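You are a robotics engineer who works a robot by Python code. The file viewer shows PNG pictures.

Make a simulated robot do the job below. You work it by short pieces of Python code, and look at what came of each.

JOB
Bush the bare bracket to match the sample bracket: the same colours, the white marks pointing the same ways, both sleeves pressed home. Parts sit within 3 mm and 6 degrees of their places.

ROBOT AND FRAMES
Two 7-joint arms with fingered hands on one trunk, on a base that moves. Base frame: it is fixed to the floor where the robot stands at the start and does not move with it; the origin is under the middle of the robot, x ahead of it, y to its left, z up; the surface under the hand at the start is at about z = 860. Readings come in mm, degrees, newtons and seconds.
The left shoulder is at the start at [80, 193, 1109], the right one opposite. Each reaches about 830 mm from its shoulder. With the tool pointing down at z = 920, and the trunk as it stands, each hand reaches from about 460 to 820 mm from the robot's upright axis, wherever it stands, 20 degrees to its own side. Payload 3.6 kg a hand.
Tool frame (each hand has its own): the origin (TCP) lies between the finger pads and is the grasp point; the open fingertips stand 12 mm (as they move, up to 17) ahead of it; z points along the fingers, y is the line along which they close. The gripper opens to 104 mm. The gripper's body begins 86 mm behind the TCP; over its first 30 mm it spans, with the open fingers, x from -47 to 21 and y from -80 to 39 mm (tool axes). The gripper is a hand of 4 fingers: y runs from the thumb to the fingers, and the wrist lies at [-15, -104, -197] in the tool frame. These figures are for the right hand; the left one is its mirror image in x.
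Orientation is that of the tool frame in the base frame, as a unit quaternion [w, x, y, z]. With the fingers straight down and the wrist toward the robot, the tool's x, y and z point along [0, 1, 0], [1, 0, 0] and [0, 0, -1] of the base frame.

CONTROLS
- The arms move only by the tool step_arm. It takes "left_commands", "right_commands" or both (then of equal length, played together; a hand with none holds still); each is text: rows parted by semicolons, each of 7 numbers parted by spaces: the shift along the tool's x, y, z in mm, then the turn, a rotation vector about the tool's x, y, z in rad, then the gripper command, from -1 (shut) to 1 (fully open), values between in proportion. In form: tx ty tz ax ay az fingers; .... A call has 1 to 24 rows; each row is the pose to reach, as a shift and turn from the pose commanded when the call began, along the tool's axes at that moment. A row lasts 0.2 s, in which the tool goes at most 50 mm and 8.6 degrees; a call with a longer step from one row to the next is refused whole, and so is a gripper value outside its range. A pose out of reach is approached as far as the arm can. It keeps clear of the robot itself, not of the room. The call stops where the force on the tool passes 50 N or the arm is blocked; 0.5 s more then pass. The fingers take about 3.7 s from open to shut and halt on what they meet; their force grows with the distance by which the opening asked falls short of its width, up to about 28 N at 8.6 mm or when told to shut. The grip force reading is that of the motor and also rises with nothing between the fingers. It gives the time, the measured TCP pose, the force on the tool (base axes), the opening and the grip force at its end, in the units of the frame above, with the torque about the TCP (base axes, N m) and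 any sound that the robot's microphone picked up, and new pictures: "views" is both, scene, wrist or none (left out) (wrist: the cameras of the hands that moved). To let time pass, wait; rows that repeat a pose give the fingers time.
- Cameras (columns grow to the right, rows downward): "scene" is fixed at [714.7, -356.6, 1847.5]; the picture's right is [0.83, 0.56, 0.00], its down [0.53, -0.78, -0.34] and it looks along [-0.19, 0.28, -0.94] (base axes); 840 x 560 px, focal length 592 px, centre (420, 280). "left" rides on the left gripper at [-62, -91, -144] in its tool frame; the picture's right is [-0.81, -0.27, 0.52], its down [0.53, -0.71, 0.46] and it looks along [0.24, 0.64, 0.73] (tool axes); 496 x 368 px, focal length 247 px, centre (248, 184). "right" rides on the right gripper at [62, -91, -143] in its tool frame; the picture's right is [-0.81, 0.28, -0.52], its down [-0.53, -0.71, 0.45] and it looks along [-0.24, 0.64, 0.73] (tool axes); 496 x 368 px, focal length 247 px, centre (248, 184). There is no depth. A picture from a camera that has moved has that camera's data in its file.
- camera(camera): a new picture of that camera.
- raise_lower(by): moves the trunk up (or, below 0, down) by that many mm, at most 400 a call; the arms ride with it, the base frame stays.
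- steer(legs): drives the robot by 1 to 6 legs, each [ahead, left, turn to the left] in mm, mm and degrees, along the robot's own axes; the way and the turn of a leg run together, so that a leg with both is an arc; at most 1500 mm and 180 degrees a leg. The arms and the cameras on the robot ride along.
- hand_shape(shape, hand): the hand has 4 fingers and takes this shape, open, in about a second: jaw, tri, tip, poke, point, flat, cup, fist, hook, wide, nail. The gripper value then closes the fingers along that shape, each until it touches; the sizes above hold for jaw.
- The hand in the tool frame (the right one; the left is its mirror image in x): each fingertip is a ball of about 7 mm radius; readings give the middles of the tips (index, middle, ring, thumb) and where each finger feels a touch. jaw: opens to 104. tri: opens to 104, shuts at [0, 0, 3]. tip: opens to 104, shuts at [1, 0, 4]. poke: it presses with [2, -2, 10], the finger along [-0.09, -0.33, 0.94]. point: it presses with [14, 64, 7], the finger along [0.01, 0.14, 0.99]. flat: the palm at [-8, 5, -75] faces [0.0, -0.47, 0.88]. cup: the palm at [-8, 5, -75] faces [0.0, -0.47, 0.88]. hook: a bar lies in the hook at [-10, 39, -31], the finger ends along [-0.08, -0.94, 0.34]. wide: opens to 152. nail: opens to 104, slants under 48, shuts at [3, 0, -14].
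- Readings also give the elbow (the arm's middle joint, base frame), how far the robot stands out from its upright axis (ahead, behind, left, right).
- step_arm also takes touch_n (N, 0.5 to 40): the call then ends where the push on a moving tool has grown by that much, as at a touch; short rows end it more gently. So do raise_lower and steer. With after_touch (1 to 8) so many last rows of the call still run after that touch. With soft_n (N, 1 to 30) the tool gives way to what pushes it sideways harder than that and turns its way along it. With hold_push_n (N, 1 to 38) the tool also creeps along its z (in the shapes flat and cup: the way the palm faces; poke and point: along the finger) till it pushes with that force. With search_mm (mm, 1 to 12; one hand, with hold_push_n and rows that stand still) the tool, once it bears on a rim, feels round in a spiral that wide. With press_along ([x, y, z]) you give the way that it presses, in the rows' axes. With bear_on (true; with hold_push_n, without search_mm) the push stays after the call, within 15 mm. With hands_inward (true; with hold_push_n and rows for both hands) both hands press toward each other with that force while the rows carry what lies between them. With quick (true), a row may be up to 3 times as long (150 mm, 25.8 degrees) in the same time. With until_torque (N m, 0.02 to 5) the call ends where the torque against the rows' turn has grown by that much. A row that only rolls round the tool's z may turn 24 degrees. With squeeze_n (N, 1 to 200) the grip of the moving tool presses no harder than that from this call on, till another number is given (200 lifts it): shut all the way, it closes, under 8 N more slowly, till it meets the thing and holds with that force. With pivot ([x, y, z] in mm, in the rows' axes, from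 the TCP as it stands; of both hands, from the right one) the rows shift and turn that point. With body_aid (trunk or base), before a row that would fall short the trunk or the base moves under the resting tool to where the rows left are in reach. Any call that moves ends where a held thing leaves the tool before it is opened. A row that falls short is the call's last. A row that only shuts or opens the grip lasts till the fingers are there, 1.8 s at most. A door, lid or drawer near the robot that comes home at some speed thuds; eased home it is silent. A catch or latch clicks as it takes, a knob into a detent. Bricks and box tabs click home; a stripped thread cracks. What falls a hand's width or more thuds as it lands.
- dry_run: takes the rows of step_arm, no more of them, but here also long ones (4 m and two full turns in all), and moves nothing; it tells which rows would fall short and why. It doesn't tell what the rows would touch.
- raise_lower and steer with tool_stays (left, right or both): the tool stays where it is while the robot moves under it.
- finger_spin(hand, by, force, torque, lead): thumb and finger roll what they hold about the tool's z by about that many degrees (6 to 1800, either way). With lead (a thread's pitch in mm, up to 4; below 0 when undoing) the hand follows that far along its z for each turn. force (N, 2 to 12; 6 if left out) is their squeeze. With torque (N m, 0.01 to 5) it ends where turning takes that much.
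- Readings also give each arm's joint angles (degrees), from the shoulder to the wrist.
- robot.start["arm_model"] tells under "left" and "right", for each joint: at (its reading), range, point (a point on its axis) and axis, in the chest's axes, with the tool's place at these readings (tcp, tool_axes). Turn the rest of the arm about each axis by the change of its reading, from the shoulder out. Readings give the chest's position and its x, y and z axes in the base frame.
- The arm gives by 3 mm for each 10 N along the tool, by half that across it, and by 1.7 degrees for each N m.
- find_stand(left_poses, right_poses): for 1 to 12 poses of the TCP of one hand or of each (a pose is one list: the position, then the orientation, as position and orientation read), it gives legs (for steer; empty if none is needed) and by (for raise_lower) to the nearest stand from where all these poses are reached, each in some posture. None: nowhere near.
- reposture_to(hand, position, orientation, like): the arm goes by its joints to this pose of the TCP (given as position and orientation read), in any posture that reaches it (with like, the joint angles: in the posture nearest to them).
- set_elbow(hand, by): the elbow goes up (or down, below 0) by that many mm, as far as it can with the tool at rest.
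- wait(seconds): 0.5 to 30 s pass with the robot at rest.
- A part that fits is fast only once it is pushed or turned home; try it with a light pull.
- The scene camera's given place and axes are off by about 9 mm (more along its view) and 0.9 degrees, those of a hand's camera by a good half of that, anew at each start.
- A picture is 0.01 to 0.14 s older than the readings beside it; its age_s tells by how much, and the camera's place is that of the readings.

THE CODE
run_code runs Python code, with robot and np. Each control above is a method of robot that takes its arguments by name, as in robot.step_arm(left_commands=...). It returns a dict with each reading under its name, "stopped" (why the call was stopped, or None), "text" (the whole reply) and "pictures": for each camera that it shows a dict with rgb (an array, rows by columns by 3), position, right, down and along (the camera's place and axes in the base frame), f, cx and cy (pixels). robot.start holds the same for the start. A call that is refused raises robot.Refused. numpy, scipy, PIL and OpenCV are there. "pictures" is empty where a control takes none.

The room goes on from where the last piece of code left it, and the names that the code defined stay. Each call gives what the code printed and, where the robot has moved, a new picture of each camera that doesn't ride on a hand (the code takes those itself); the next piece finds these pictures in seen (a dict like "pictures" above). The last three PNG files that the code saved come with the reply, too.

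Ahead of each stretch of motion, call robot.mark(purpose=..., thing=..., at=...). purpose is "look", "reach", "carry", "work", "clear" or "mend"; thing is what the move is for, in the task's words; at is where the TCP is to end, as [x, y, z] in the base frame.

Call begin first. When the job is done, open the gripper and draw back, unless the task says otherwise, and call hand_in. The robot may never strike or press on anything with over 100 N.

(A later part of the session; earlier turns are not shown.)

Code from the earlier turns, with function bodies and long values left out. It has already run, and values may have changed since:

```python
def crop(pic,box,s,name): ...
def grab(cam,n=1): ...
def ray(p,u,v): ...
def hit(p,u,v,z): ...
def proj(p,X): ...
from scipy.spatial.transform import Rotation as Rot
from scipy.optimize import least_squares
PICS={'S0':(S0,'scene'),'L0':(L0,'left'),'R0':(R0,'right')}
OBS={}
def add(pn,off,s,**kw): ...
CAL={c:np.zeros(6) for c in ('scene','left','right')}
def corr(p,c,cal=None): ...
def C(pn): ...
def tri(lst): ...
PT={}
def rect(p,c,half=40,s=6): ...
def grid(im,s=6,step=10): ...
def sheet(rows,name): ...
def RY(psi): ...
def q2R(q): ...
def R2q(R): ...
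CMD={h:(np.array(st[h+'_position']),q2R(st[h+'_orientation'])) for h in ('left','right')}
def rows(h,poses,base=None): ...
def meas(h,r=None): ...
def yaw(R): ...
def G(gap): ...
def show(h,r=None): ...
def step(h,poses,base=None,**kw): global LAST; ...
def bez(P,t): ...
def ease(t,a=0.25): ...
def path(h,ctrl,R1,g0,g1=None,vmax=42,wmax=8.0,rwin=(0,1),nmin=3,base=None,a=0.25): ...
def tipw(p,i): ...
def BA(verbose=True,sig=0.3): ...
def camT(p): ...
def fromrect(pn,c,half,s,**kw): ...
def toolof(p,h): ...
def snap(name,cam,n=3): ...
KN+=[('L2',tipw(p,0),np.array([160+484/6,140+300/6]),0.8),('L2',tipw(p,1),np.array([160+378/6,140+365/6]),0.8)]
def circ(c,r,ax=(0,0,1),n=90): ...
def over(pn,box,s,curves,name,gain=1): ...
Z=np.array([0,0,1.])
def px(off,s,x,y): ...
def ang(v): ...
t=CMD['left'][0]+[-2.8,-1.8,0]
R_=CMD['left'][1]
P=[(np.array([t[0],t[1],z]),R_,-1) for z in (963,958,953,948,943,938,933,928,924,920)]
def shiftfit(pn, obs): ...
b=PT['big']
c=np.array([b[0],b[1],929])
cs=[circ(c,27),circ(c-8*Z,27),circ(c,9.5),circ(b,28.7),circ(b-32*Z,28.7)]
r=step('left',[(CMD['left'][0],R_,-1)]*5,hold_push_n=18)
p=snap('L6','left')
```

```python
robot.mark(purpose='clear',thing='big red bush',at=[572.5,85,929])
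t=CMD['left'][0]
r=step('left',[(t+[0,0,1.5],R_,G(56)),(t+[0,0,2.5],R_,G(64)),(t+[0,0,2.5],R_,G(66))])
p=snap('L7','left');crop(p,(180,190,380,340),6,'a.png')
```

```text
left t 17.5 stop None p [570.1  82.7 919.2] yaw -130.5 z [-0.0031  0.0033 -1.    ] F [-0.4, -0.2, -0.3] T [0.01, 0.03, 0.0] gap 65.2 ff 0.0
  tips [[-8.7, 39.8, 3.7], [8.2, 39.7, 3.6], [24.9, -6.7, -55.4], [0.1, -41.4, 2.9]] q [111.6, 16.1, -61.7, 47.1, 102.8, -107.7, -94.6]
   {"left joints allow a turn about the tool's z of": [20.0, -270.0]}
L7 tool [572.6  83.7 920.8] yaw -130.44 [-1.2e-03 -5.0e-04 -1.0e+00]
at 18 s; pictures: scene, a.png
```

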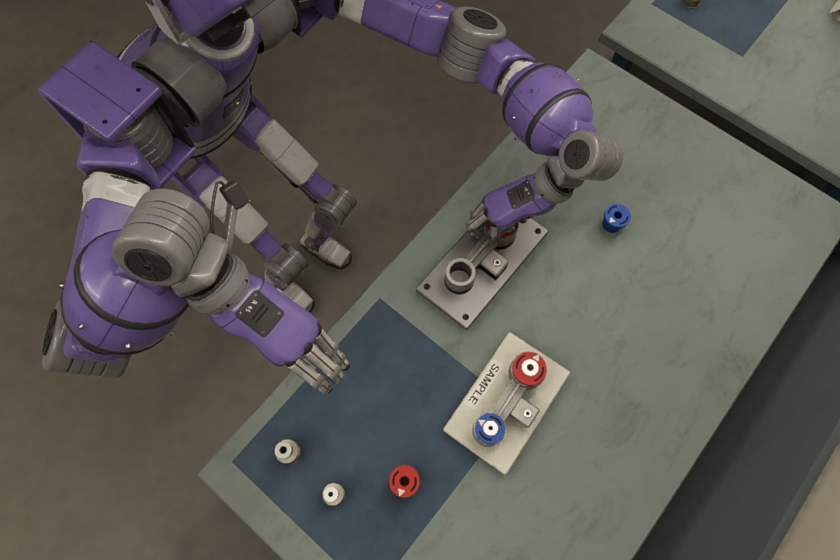

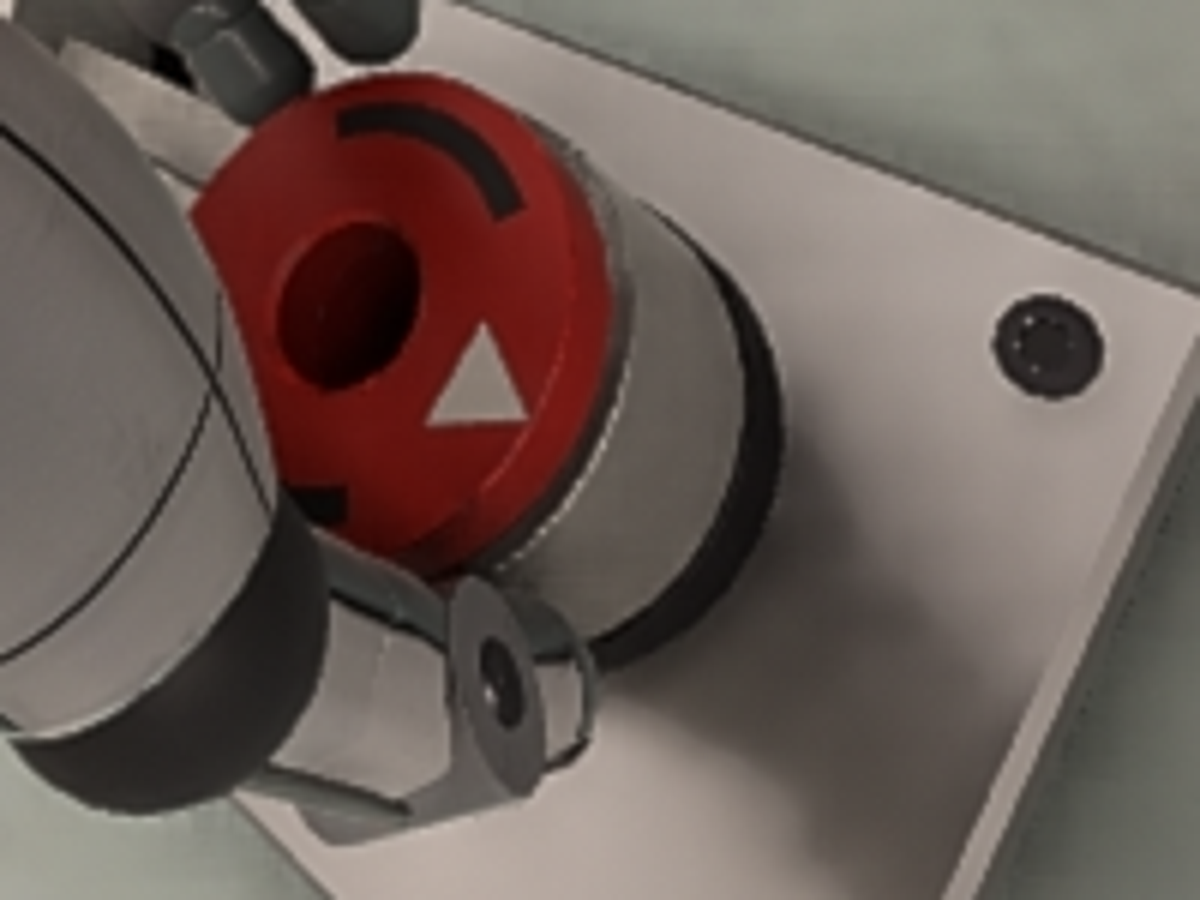

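```python
shiftfit('L7',{'sNL':px((180,190),6,1048,345)})
b=PT['big']
for zt in (922,923,924,925): print(hit(C('L7'),*px((180,190),6,348,304),zt))
zt=923.5
c=hit(C('L7'),*px((180,190),6,348,304),zt)
T=[hit(C('L7'),*px((180,190),6,*q),zt) for q in ((529,420),(484,320),(425,428))]
print(ang(T[0]-c),ang(T[0]-(T[1]+T[2])/2))
c=np.array([b[0],b[1],923])
cs=[circ(c,27),circ(c-8*Z,27),circ(c,9.5),circ(b,28.7),circ(b-32*Z,28.7)]
over('L7',(200,195,330,315),9,cs,'a.png',1.3)
print(PT['blue'],PT['small'])
sheet([[grid(rect(C('S0'),PT['blue'],30,10),10),grid(rect(C('S0'),PT['sblue']-3*Z,30,10),10),grid(rect(C('S0'),PT['sred']-3*Z,30,10),10)]],'b.png')
```

```text
L7 shift [ 2.1  -0.1  -0.38] [-0.2  0.4  2.1 -0.1 -0.4]
[575.81762192  81.89972607 922.        ]
[575.84420381  82.67820121 923.        ]
[575.8707857   83.45667636 924.        ]
[575.89736758  84.23515151 925.        ]
84.99985306232837 85.567199002055
[731.49618374 228.03619504 897.67500918] [566.13870516 -29.81091616 916.71201288]
at 18 s; pictures: a.png, b.png
```

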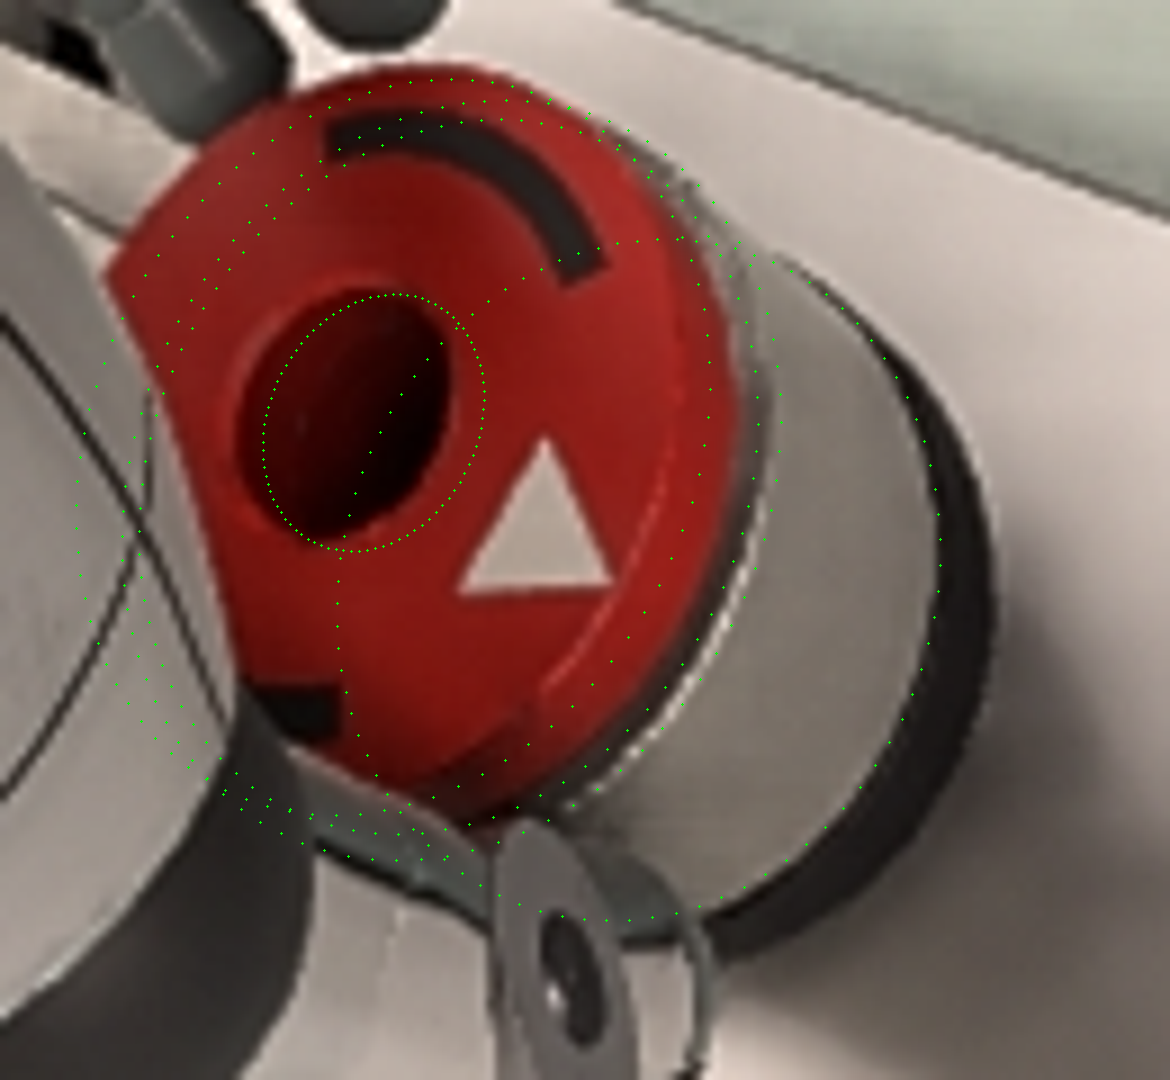

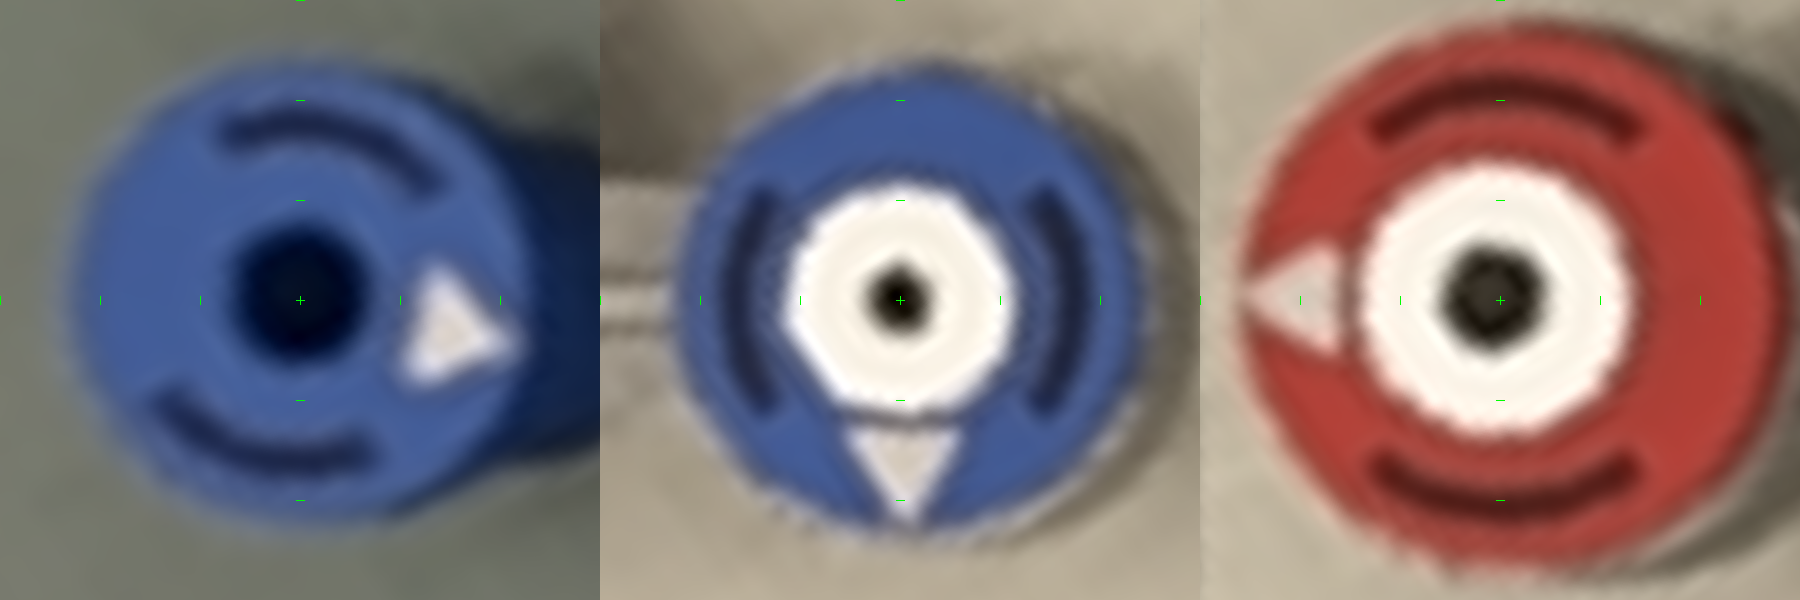

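```python
CMD['left']=(np.array([572,84.5,920.]),R_)
robot.mark(purpose='reach',thing='small blue bush',at=[731.5,228,897.5])
P=path('left',[[572,84.5,1000],[572,84.5,985],[732,228.5,990],[732,228.5,990],[732,228.5,897.5]],RY(12),G(66),G(66),wmax=8.4,rwin=(0.07,0.97),a=0.15);print(len(P))
print(np.array([np.r_[p[0],yaw(p[1])] for p in P]).round(0).tolist())
d=robot.dry_run(left_commands=rows('left',P));print(d['text'])
if 'every row' in d['text'] and len(P)<=24:
    r=step('left',P)
    p=snap('L8','left');crop(p,(160,140,360,340),6,'a.png')
    p=snap('S8','scene',6);crop(p,(440,160,580,300),7,'b.png')
```

```text
23
[[572.0, 85.0, 923.0, -131.0], [572.0, 85.0, 931.0, -131.0], [572.0, 85.0, 943.0, -131.0], [574.0, 86.0, 955.0, -123.0], [578.0, 90.0, 965.0, -115.0], [584.0, 95.0, 973.0, -107.0], [592.0, 103.0, 978.0, -99.0], [603.0, 112.0, 981.0, -91.0], [615.0, 123.0, 984.0, -83.0], [629.0, 136.0, 985.0, -75.0], [644.0, 150.0, 985.0, -67.0], [660.0, 163.0, 984.0, -58.0], [675.0, 177.0, 983.0, -50.0], [689.0, 190.0, 980.0, -42.0], [701.0, 201.0, 976.0, -34.0], [712.0, 210.0, 970.0, -26.0], [720.0, 218.0, 963.0, -18.0], [726.0, 223.0, 953.0, -10.0], [730.0, 227.0, 940.0, -2.0], [732.0, 228.0, 924.0, 6.0], [732.0, 228.0, 910.0, 12.0], [732.0, 228.0, 901.0, 12.0], [732.0, 228.0, 898.0, 12.0]]
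every row is in reach
left fingertips at the last pose, as now bent (base frame): [[773.0, 228.0, 893.0], [770.0, 244.0, 893.0], [720.0, 251.0, 953.0], [692.0, 220.0, 894.0]]
left t 22.5 stop None p [731.5 228.  898.1] yaw 12.2 z [ 0.0044 -0.001  -1.    ] F [-0.3, -0.3, 0.0] T [0.02, 0.04, 0.01] gap 65.3 ff 0.1
  tips [[-8.7, 39.8, 3.7], [8.2, 39.7, 3.6], [24.9, -6.7, -55.4], [0.1, -41.4, 2.9]] q [110.4, 30.7, -70.8, 60.3, 50.7, -68.0, 42.7]
   {"left joints allow a turn about the tool's z of": [50.0, -50.0]}
L8 tool [731.2 229.4 897.6] yaw 12.19 [-0.     -0.0012 -1.    ]
at 22 s; pictures: scene, a.png, b.png
```

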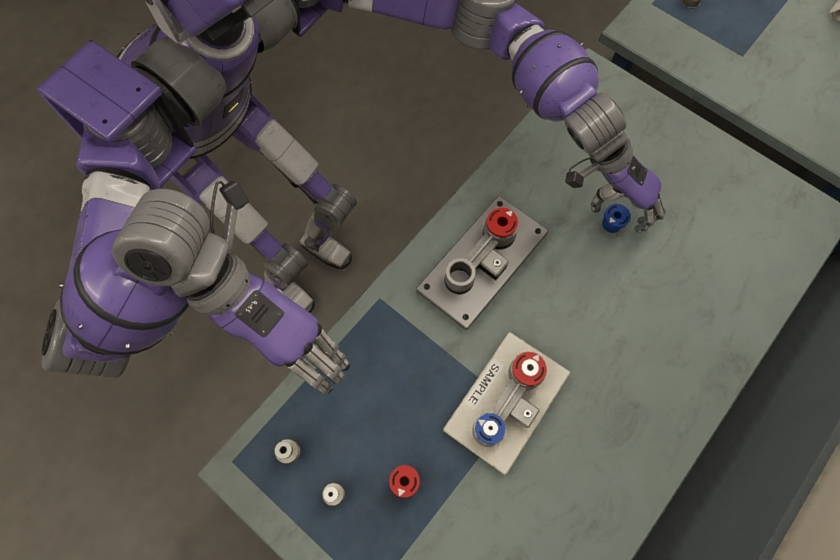

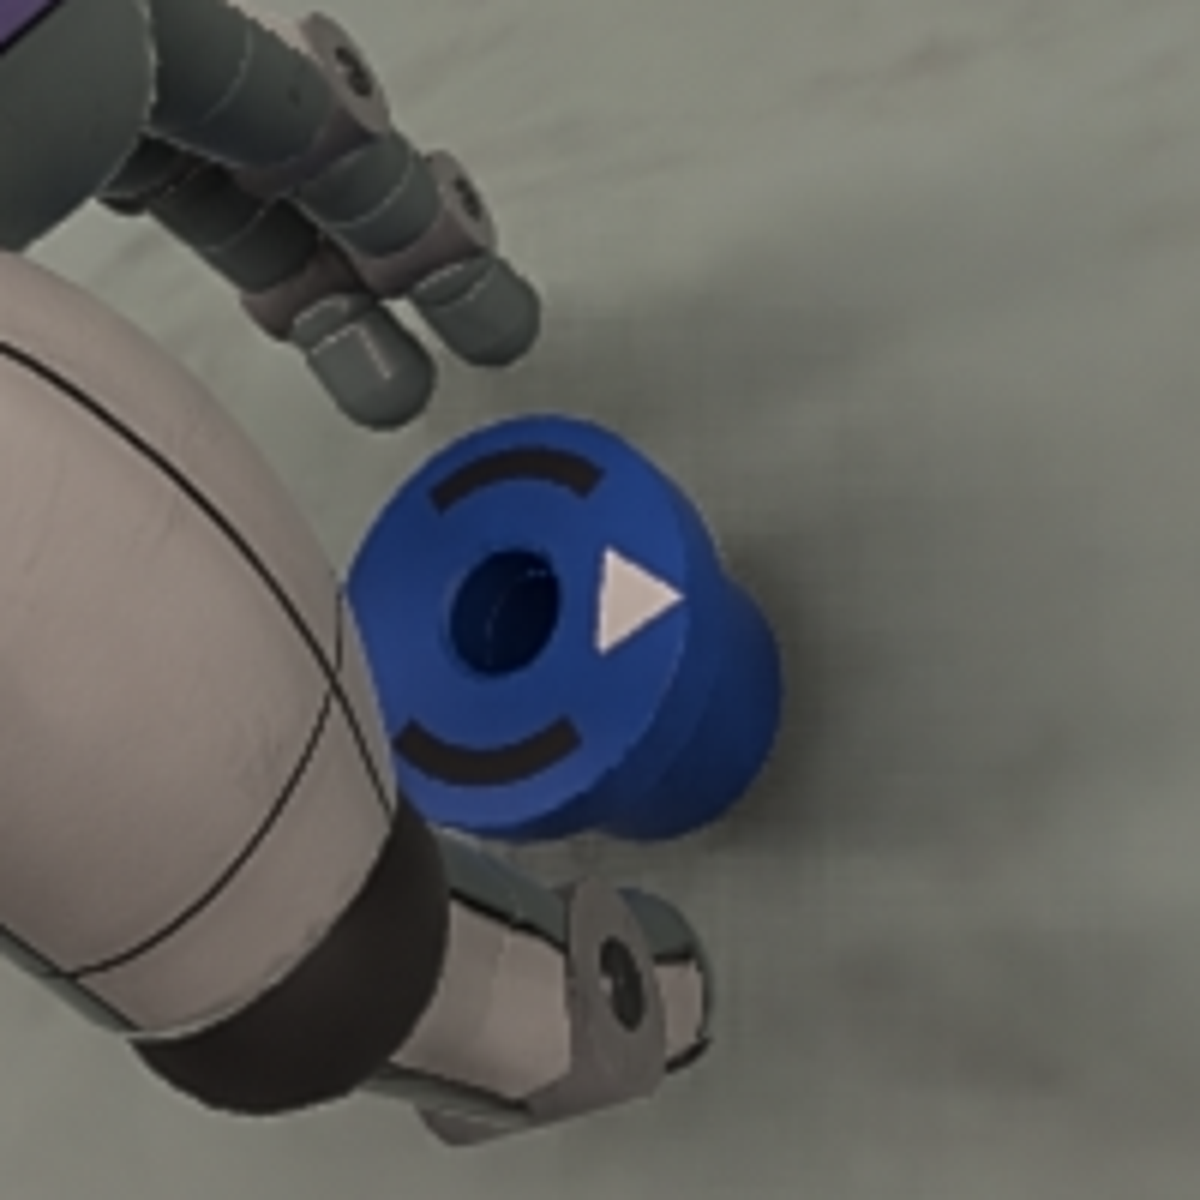

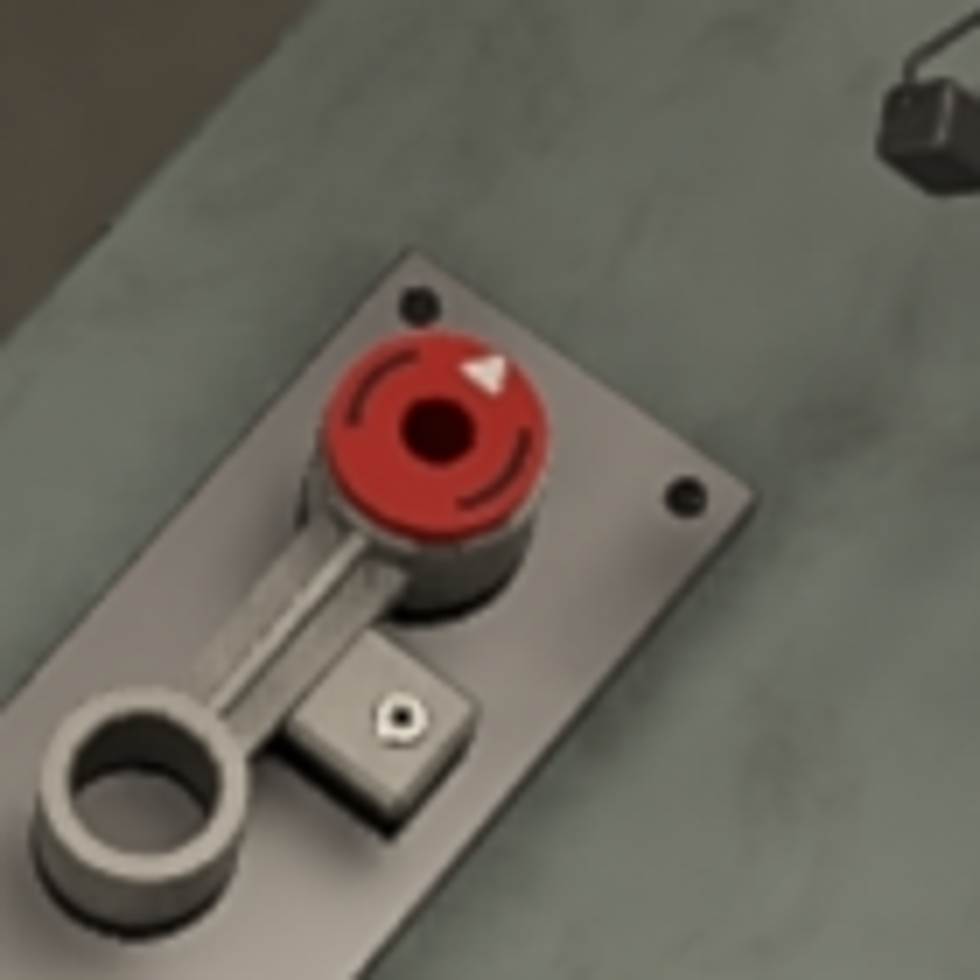

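```python
for zt in (896.5,897.5,898.5):
    c=hit(C('L8'),*px((160,140),6,504,611),zt);T=[hit(C('L8'),*px((160,140),6,*q),zt) for q in ((685,597),(608,544),(600,656))]
    print(c,np.linalg.norm(T[0]-c),ang(T[0]-c),ang(T[0]-(T[1]+T[2])/2))
c=hit(C('L8'),*px((160,140),6,504,611),897.5)
over('L8',(200,190,310,300),9,[circ(c,23),circ(c-8*Z,23),circ(c-39*Z,17.5),circ(c,7.5)],'a.png',1.4)
print('seated red',tri([(C('L7'),px((180,190),6,348,304)),(C('S8'),px((440,160),7,437,431))]))
sheet([[grid(rect(C('S8'),PT['big']+9*Z,35,10),10)]],'b.png')
```

```text
[730.47460525 228.44974698 896.5       ] 22.284579366805627 -102.57776009838791 -105.40718848547566
[729.99900931 227.88232457 897.5       ] 22.12124810429531 -102.57776009838791 -105.4071884854764
[729.52341338 227.31490215 898.5       ] 21.957916841785025 -102.57776009838821 -105.40718848547647
seated red [575.55080744  85.34750145 926.51652352]
at 22 s; pictures: a.png, b.png
```

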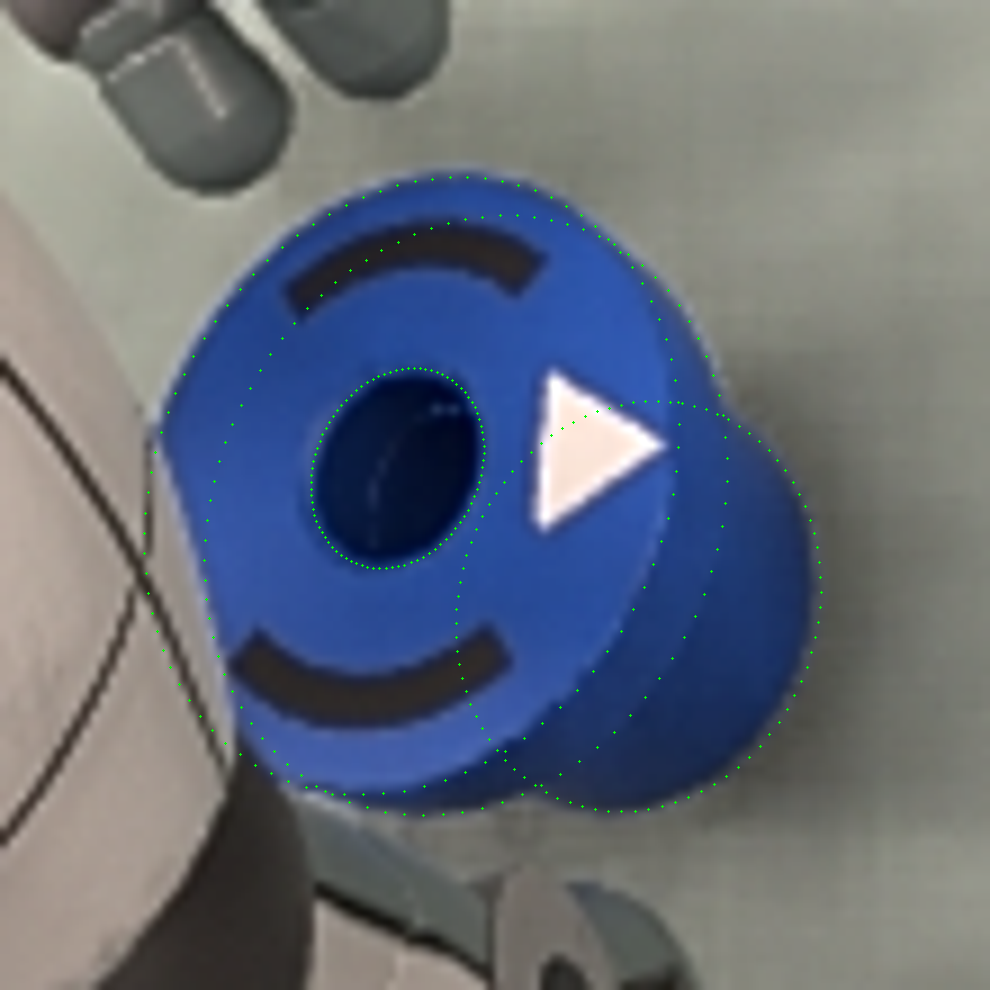

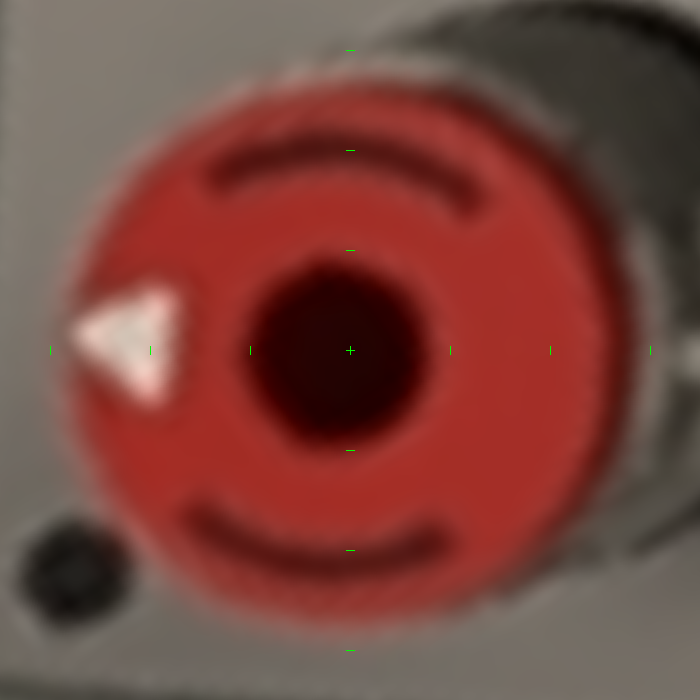

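```python
t=CMD['left'][0]+[-0.7,-0.7,0];R_=CMD['left'][1]
r=step('left',[(t,R_,G(56)),(t,R_,-1)],squeeze_n=16)
p=snap('L9','left');crop(p,(160,140,360,340),6,'c.png')
tc=r.get('left_touch')
if tc and tc[0] and tc[1] and tc[3]:
    robot.mark(purpose='carry',thing='small blue bush',at=[566,-30,928])
    P=path('left',[[t[0],t[1],1020],[t[0]-10,t[1]-20,1010],[580,-15,1005],[566,-29.8,970]],RY(12-81.3),-1,rwin=(0.05,1),a=0.22);print(len(P))
    print(np.array([np.r_[p[0],yaw(p[1])] for p in P]).round(0).tolist())
    d=robot.dry_run(left_commands=rows('left',P));print(d['text'])
    if 'every row' in d['text']:
        r=step('left',P)
        p=snap('L10','left');crop(p,(0,0,496,368),3,'a.png')
        p=snap('S10','scene');crop(p,(400,190,540,330),7,'b.png')
        p=snap('R10','right');crop(p,(0,80,120,220),7,'c.png')
```

```text
left t 24.4 stop None p [730.4 228.6 897.5] yaw 12.1 z [ 0.0016 -0.0013 -1.    ] F [0.0, 0.1, -0.6] T [0.03, 0.0, 0.01] gap 37.5 ff 16.0
  tips [[-9.3, 24.8, 4.2], [9.3, 26.0, 3.8], [25.3, -7.1, -59.6], [0.2, -28.2, 3.0]] q [110.4, 30.8, -70.8, 60.7, 50.7, -68.1, 42.9]
   {'left_touch': [[-8.6, 21.8, 4.2], [7.1, 22.0, 3.4], None, [0.5, -22.7, 2.4]], "left joints allow a turn about the tool's z of": [50.0, -50.0]}
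L9 tool [730.7 230.  897.2] yaw 12.08 [ 2.7e-03 -6.0e-04 -1.0e+00]
16
[[731.0, 228.0, 903.0, 12.0], [731.0, 227.0, 918.0, 12.0], [730.0, 226.0, 940.0, 8.0], [727.0, 220.0, 963.0, 1.0], [720.0, 210.0, 980.0, -6.0], [710.0, 193.0, 991.0, -13.0], [697.0, 171.0, 998.0, -20.0], [679.0, 144.0, 1002.0, -27.0], [659.0, 112.0, 1002.0, -33.0], [638.0, 78.0, 1000.0, -40.0], [616.0, 44.0, 996.0, -47.0], [595.0, 12.0, 990.0, -54.0], [579.0, -12.0, 983.0, -61.0], [570.0, -25.0, 976.0, -65.0], [567.0, -29.0, 972.0, -68.0], [566.0, -30.0, 970.0, -69.0]]
every row is in reach
left fingertips at the last pose, as now bent (base frame): [[567.0, -57.0, 966.0], [584.0, -51.0, 966.0], [587.0, -15.0, 1030.0], [556.0, -4.0, 967.0]]
left t 28.0 stop None p [564.1 -31.1 969.9] yaw -69.3 z [-0.0059 -0.0011 -1.    ] F [-0.1, -0.1, -0.3] T [0.0, 0.02, 0.03] gap 36.5 ff 15.8
  tips [[-9.3, 24.8, 4.2], [10.4, 25.1, 4.1], [25.5, -5.8, -65.0], [0.2, -28.2, 3.0]] q [111.1, 22.5, -63.5, 85.1, 84.7, -74.7, -10.7]
   {'left_touch': [[-7.7, 21.1, 4.4], [6.4, 21.8, 4.0], None, [1.2, -22.6, 3.0]], "left joints allow a turn about the tool's z of": [70.0, -160.0]}
L10 tool [564.4 -30.2 971.8] yaw -69.17 [-0.005  -0.0013 -1.    ]
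R10 tool [ 496.  -296.  1149.9] yaw 0.01 [ 0.0015  0.0015 -1.    ]
at 28 s; pictures: scene, a.png, b.png, c.png
```

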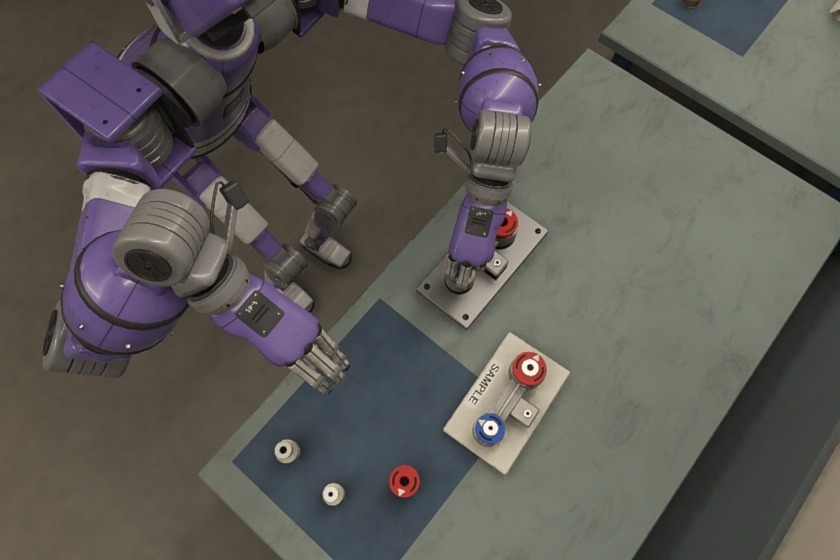

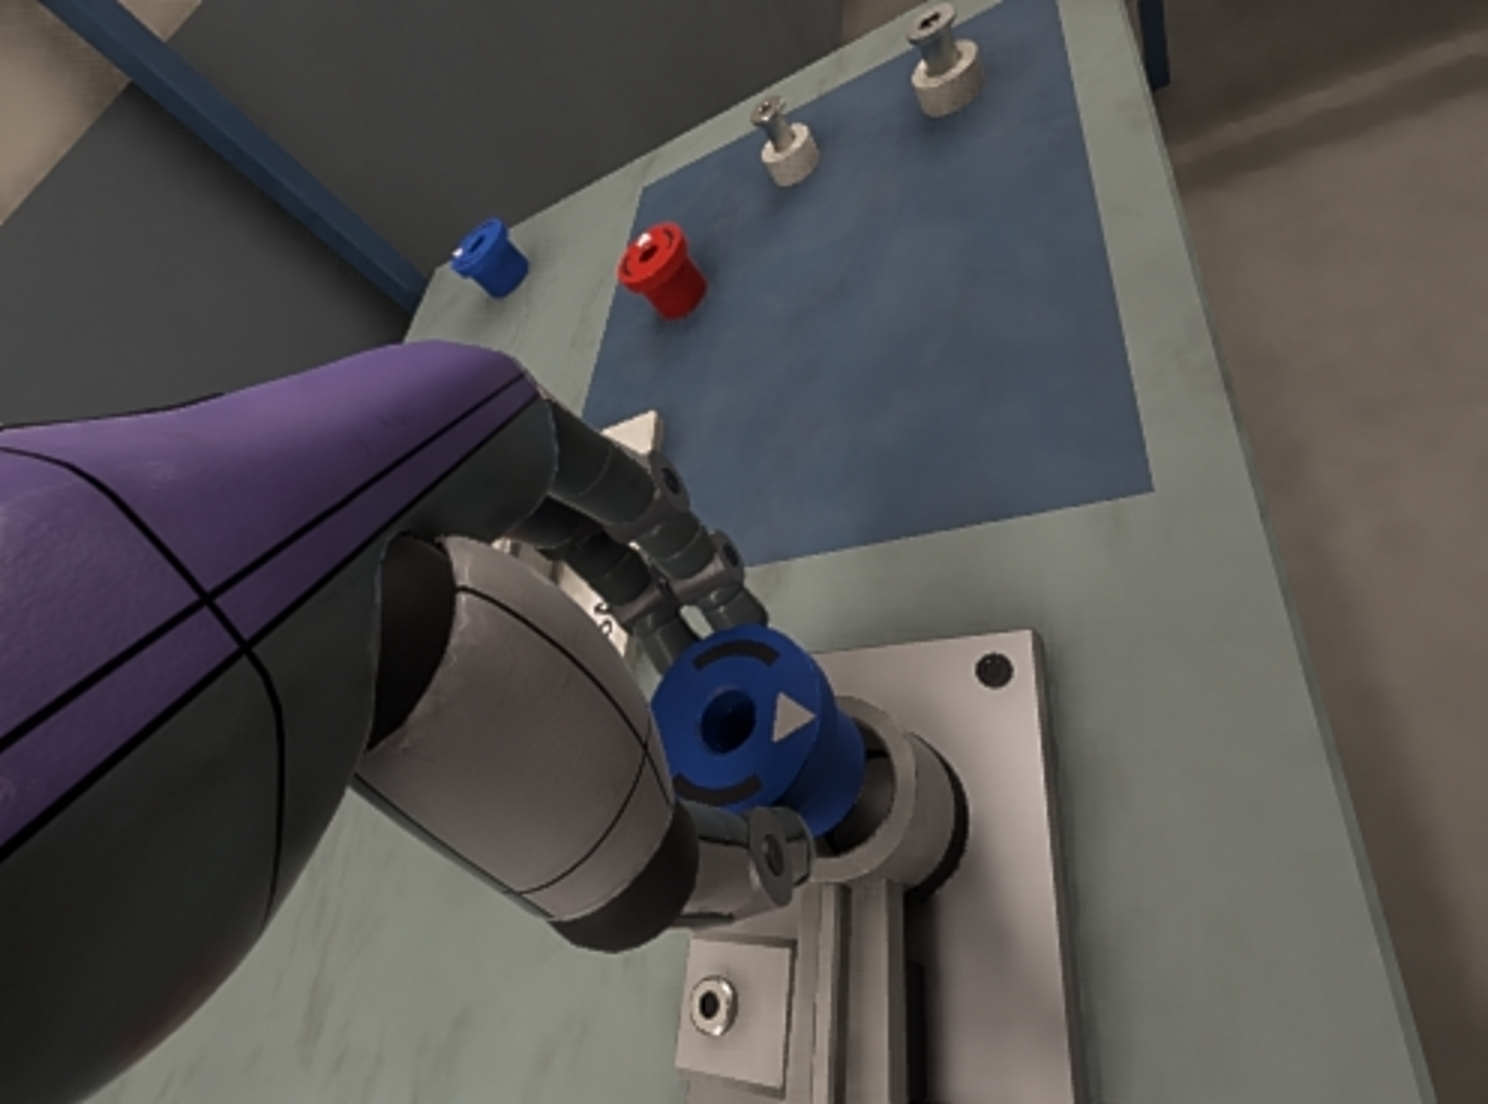

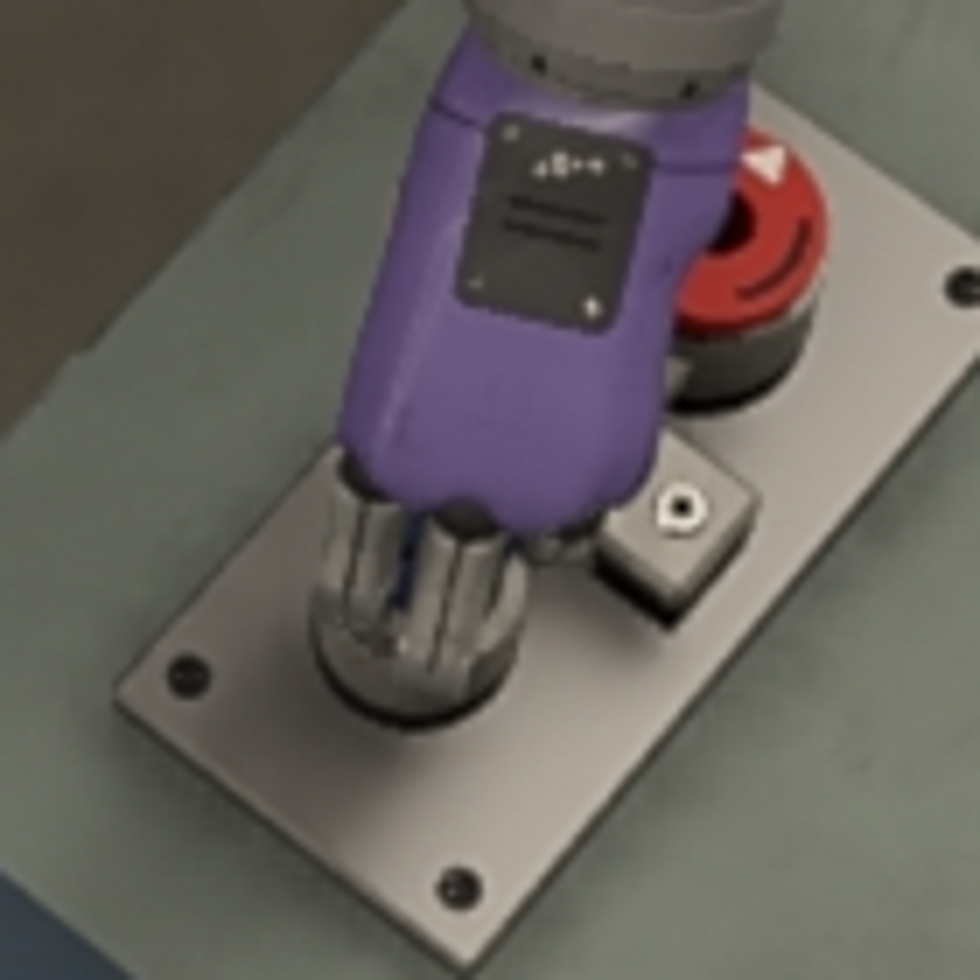

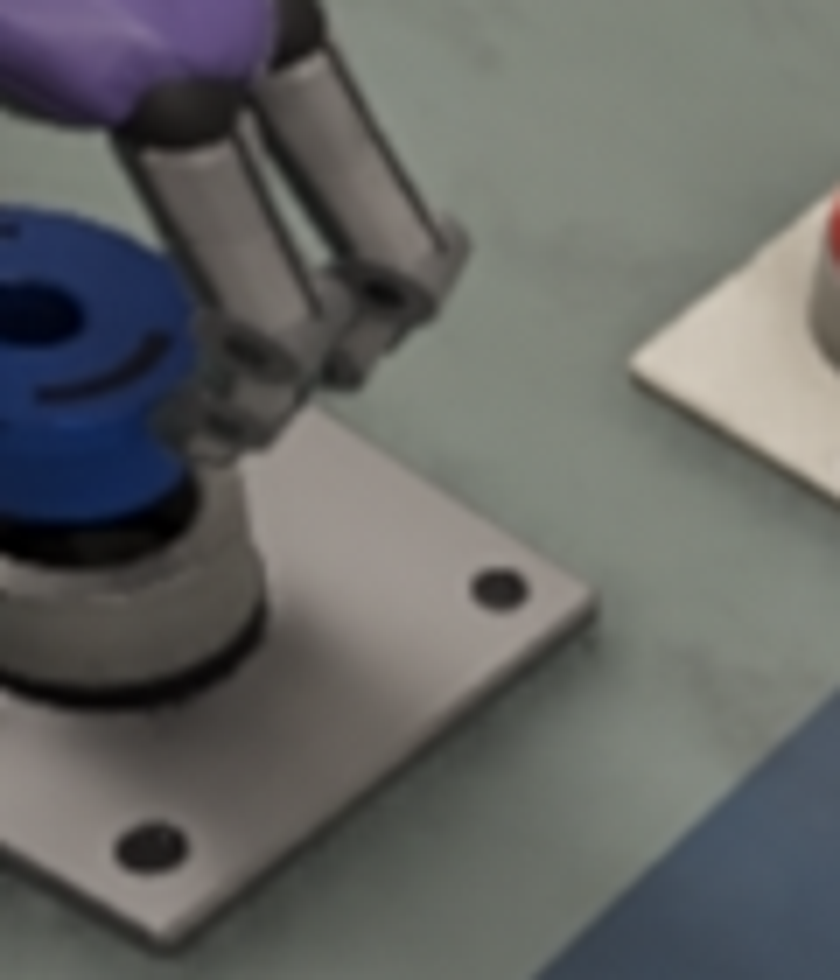

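```python
for pn,(p,c) in PICS.items():
    if 'pos0' in p: p['position']=p['pos0']
PO={}
def corr(p,c,cal=None,po=None):
    x=(cal or CAL)[c]
    if po is not None: x=x+po
    M=np.stack([p['right'],p['down'],p['along']],1).astype(float)
    U,_,Vt=np.linalg.svd(M);M=U@Vt
    q=dict(p);q['position']=np.array(p['position'])+M@x[:3]
    q['right'],q['down'],q['along']=(M@Rot.from_rotvec(np.radians(x[3:])).as_matrix()).T
    return q
def C(pn): return corr(*PICS[pn],None,PO.get(pn))
def toolc(pn):
    p,h=PICS[pn];q=corr(p,h,{h:np.zeros(6)},PO.get(pn));return toolof(q,h)
LEVEL=[('sNL','sFL','sNR','sFR'),('cNL','cFL','cNR','cFR'),('big','small'),('red','blue','red2','rT','rA','rB','ra1','ra2'),('sred','sblue')]
def BA(verbose=True,sig=0.3):
    names=sorted({k for _,k in OBS});names=[n for n in names if sum(k==n for _,k in OBS)>1]
    keys=[k for k in OBS if k[1] in names];used=sorted({k[0] for k in keys});hp=[u for u in used if PICS[u][1]!='scene'];N=18+3*len(names)
    x0=np.concatenate([CAL[c] for c in ('scene','left','right')]+[tri([(C(pn),uv) for (pn,k),uv in OBS.items() if k==n]) for n in names]+[PO.get(u,np.zeros(6)) for u in hp])
    def res(x):
        cal={c:x[6*i:6*i+6] for i,c in enumerate(('scene','left','right'))}
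        po={u:x[N+6*i:N+6*i+6] for i,u in enumerate(hp)}
        cs={pn:corr(*PICS[pn],cal,po.get(pn)) for pn in used}
        P={n:x[18+3*i:21+3*i] for i,n in enumerate(names)}
        r=[(proj(cs[pn],P[k])-OBS[(pn,k)])/sig for pn,k in keys]
        r+=[(proj(corr(*PICS[pn],cal),X)-uv)/s for pn,X,uv,s in KN]
        r+=[cal['scene']/[5,5,12,.5,.5,.5],cal['left']/[3,3,7,.3,.3,.3],cal['right']/[3,3,7,.3,.3,.3]]
        r+=[po[u]/[.8,.8,.8,.1,.1,.1] for u in hp]
        for L in LEVEL:
            z=np.array([P[k][2] for k in L]);r.append((z-z.mean())/0.3)
        return np.concatenate(r)
    s=least_squares(res,x0,loss='soft_l1',f_scale=2,max_nfev=15)
    cov=np.linalg.inv(s.jac.T@s.jac);sd=np.sqrt(np.diag(cov))
    for i,c in enumerate(('scene','left','right')): CAL[c]=s.x[6*i:6*i+6]; print(c,CAL[c].round(2),sd[6*i:6*i+6].round(2))
    for i,u in enumerate(hp): PO[u]=s.x[N+6*i:N+6*i+6];print(u,PO[u].round(2))
    for i,n in enumerate(names):
        PT[n]=s.x[18+3*i:21+3*i]
        if verbose is True or (verbose and n in verbose): print(n,PT[n].round(1),sd[18+3*i:21+3*i].round(1))
    r=s.fun[:2*len(keys)].reshape(-1,2)*sig
    print('rms',np.sqrt((r**2).mean()),[(k,e.round(1)) for k,e in zip(keys,r) if np.linalg.norm(e)>0.6])
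    print('known',[(proj(corr(*PICS[pn]),X)-uv).round(1) for pn,X,uv,s in KN])
np.set_printoptions(suppress=True)
add('L10',(0,0),3,sNR=(994,670),bolt=(709,1005),mat=(1153,490),cNR=(655,410),red2=(648,253),sl1=(931,21),sl2=(766,110))
add('S0',(250,410),6,sl1=(199,239),sl2=(484,506))
BA()
for zt in (970,972):
    c=hit(C('L10'),728/3,720/3,zt);T=[hit(C('L10'),q[0]/3,q[1]/3,zt) for q in ((817,716),(779,688),(773,744))]
    print(c,np.linalg.norm(T[0]-c),ang(T[0]-c),ang(T[0]-(T[1]+T[2])/2))
print(toolc('L10')[0])
c=hit(C('L10'),728/3,720/3,toolc('L10')[0][2]+0.3);b=PT['small'];print(c,b)
cs=[circ(c,23),circ(c-8*Z,23),circ(c-39*Z,17.5),circ(c,7.5),circ(b,18.5),circ(b,24.7)]
PO['R10']=PO['R0']
over('L10',(210,200,340,310),9,cs,'a.png',1.5);over('R10',(0,100,60,190),12,cs,'b.png',1.4);crop(PICS['L10'][0],(230,0,350,80),10,'c.png')
```

```text
scene [-0.36 -0.11 -1.5   0.15 -0.35 -0.52] [3.44 3.28 3.42 0.18 0.19 0.17]
left [ 0.63 -3.08 11.28  0.33  0.25 -0.12] [0.56 0.62 0.98 0.16 0.14 0.14]
right [ 3.47 -5.59 -9.72  0.25  0.14  0.06] [2.1  1.96 1.88 0.2  0.2  0.17]
L0 [-0.27 -0.01  0.27  0.02 -0.01  0.05]
L1 [ 0.09 -0.03 -0.69 -0.09 -0.04 -0.2 ]
L10 [-0.15  0.64  0.91  0.02  0.    0.06]
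L2 [ 0.38  0.06 -0.04 -0.01  0.01 -0.02]
L4 [ 0.47 -0.79 -0.23  0.1   0.11  0.04]
R0 [ 0.22 -0.3  -0.1   0.03  0.02  0.01]
big [574.8  85.8 916.4] [0.7 0.6 1.2]
blue [731.3 227.5 898.9] [0.9 1.  1.2]
bolt [606.   24.2 909.6] [0.7 0.5 1.2]
cFL [806.  -56.6 870. ] [1.1 0.8 1.2]
cFR [ 803.6 -256.7  870. ] [1.5 1.3 1.2]
cNL [687.7 -55.8 869.9] [0.8 0.7 1.2]
cNR [ 685.3 -255.3  870.1] [1.2 1.2 1.2]
mat [ 466.9 -132.   859.3] [1.  1.  1.3]
rA [710.2  49.  898.8] [0.7 0.7 1.2]
rB [700.   54.9 898.9] [0.7 0.7 1.2]
rT [700.3  43.1 899. ] [0.7 0.6 1.2]
ra1 [735.8  71.1 898.9] [0.8 0.8 1.2]
ra2 [721.6  45.4 898.9] [0.7 0.7 1.2]
red [713.3  66.3 898.9] [0.7 0.7 1.2]
red2 [ 681.3 -354.9  898.9] [1.5 1.5 1.2]
sFL [629.8 132.  875.1] [0.6 0.6 1.1]
sFR [611.5 -77.8 875.1] [0.8 0.7 1.1]
sNL [543.7 139.1 875. ] [0.6 0.6 1.1]
sNR [525.5 -70.5 875.1] [0.7 0.7 1.1]
sblue [ 745.4 -215.8  917.1] [1.3 1.1 1.2]
sbolt [ 781.8 -160.   895.7] [1.2 1.  1.4]
sl1 [ 501.  -425.1  901.2] [1.6 1.9 1.4]
sl2 [ 601.3 -433.9  900.5] [1.6 1.9 1.5]
small [565.3 -29.2 916.6] [0.8 0.7 1.2]
sred [ 746.2 -100.8  917.3] [1.  0.8 1.2]
rms 0.1750187279515897 []
known [array([-0.2, -0.8]), array([0.7, 0.4]), array([-0.3,  0.1]), array([-0.4,  0.2])]
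[565.64981111 -30.54697375 970.        ] 22.172069845008146 173.93833831600324 170.90986219413898
[564.3804126  -29.74647505 972.        ] 21.847238362275853 173.93833831600327 170.90986219413895
[565.15921643 -30.21247453 970.98371767]
[564.83503646 -30.03316659 971.28371767] [565.268903   -29.23340801 916.55737528]
at 28 s; pictures: a.png, b.png, c.png
```

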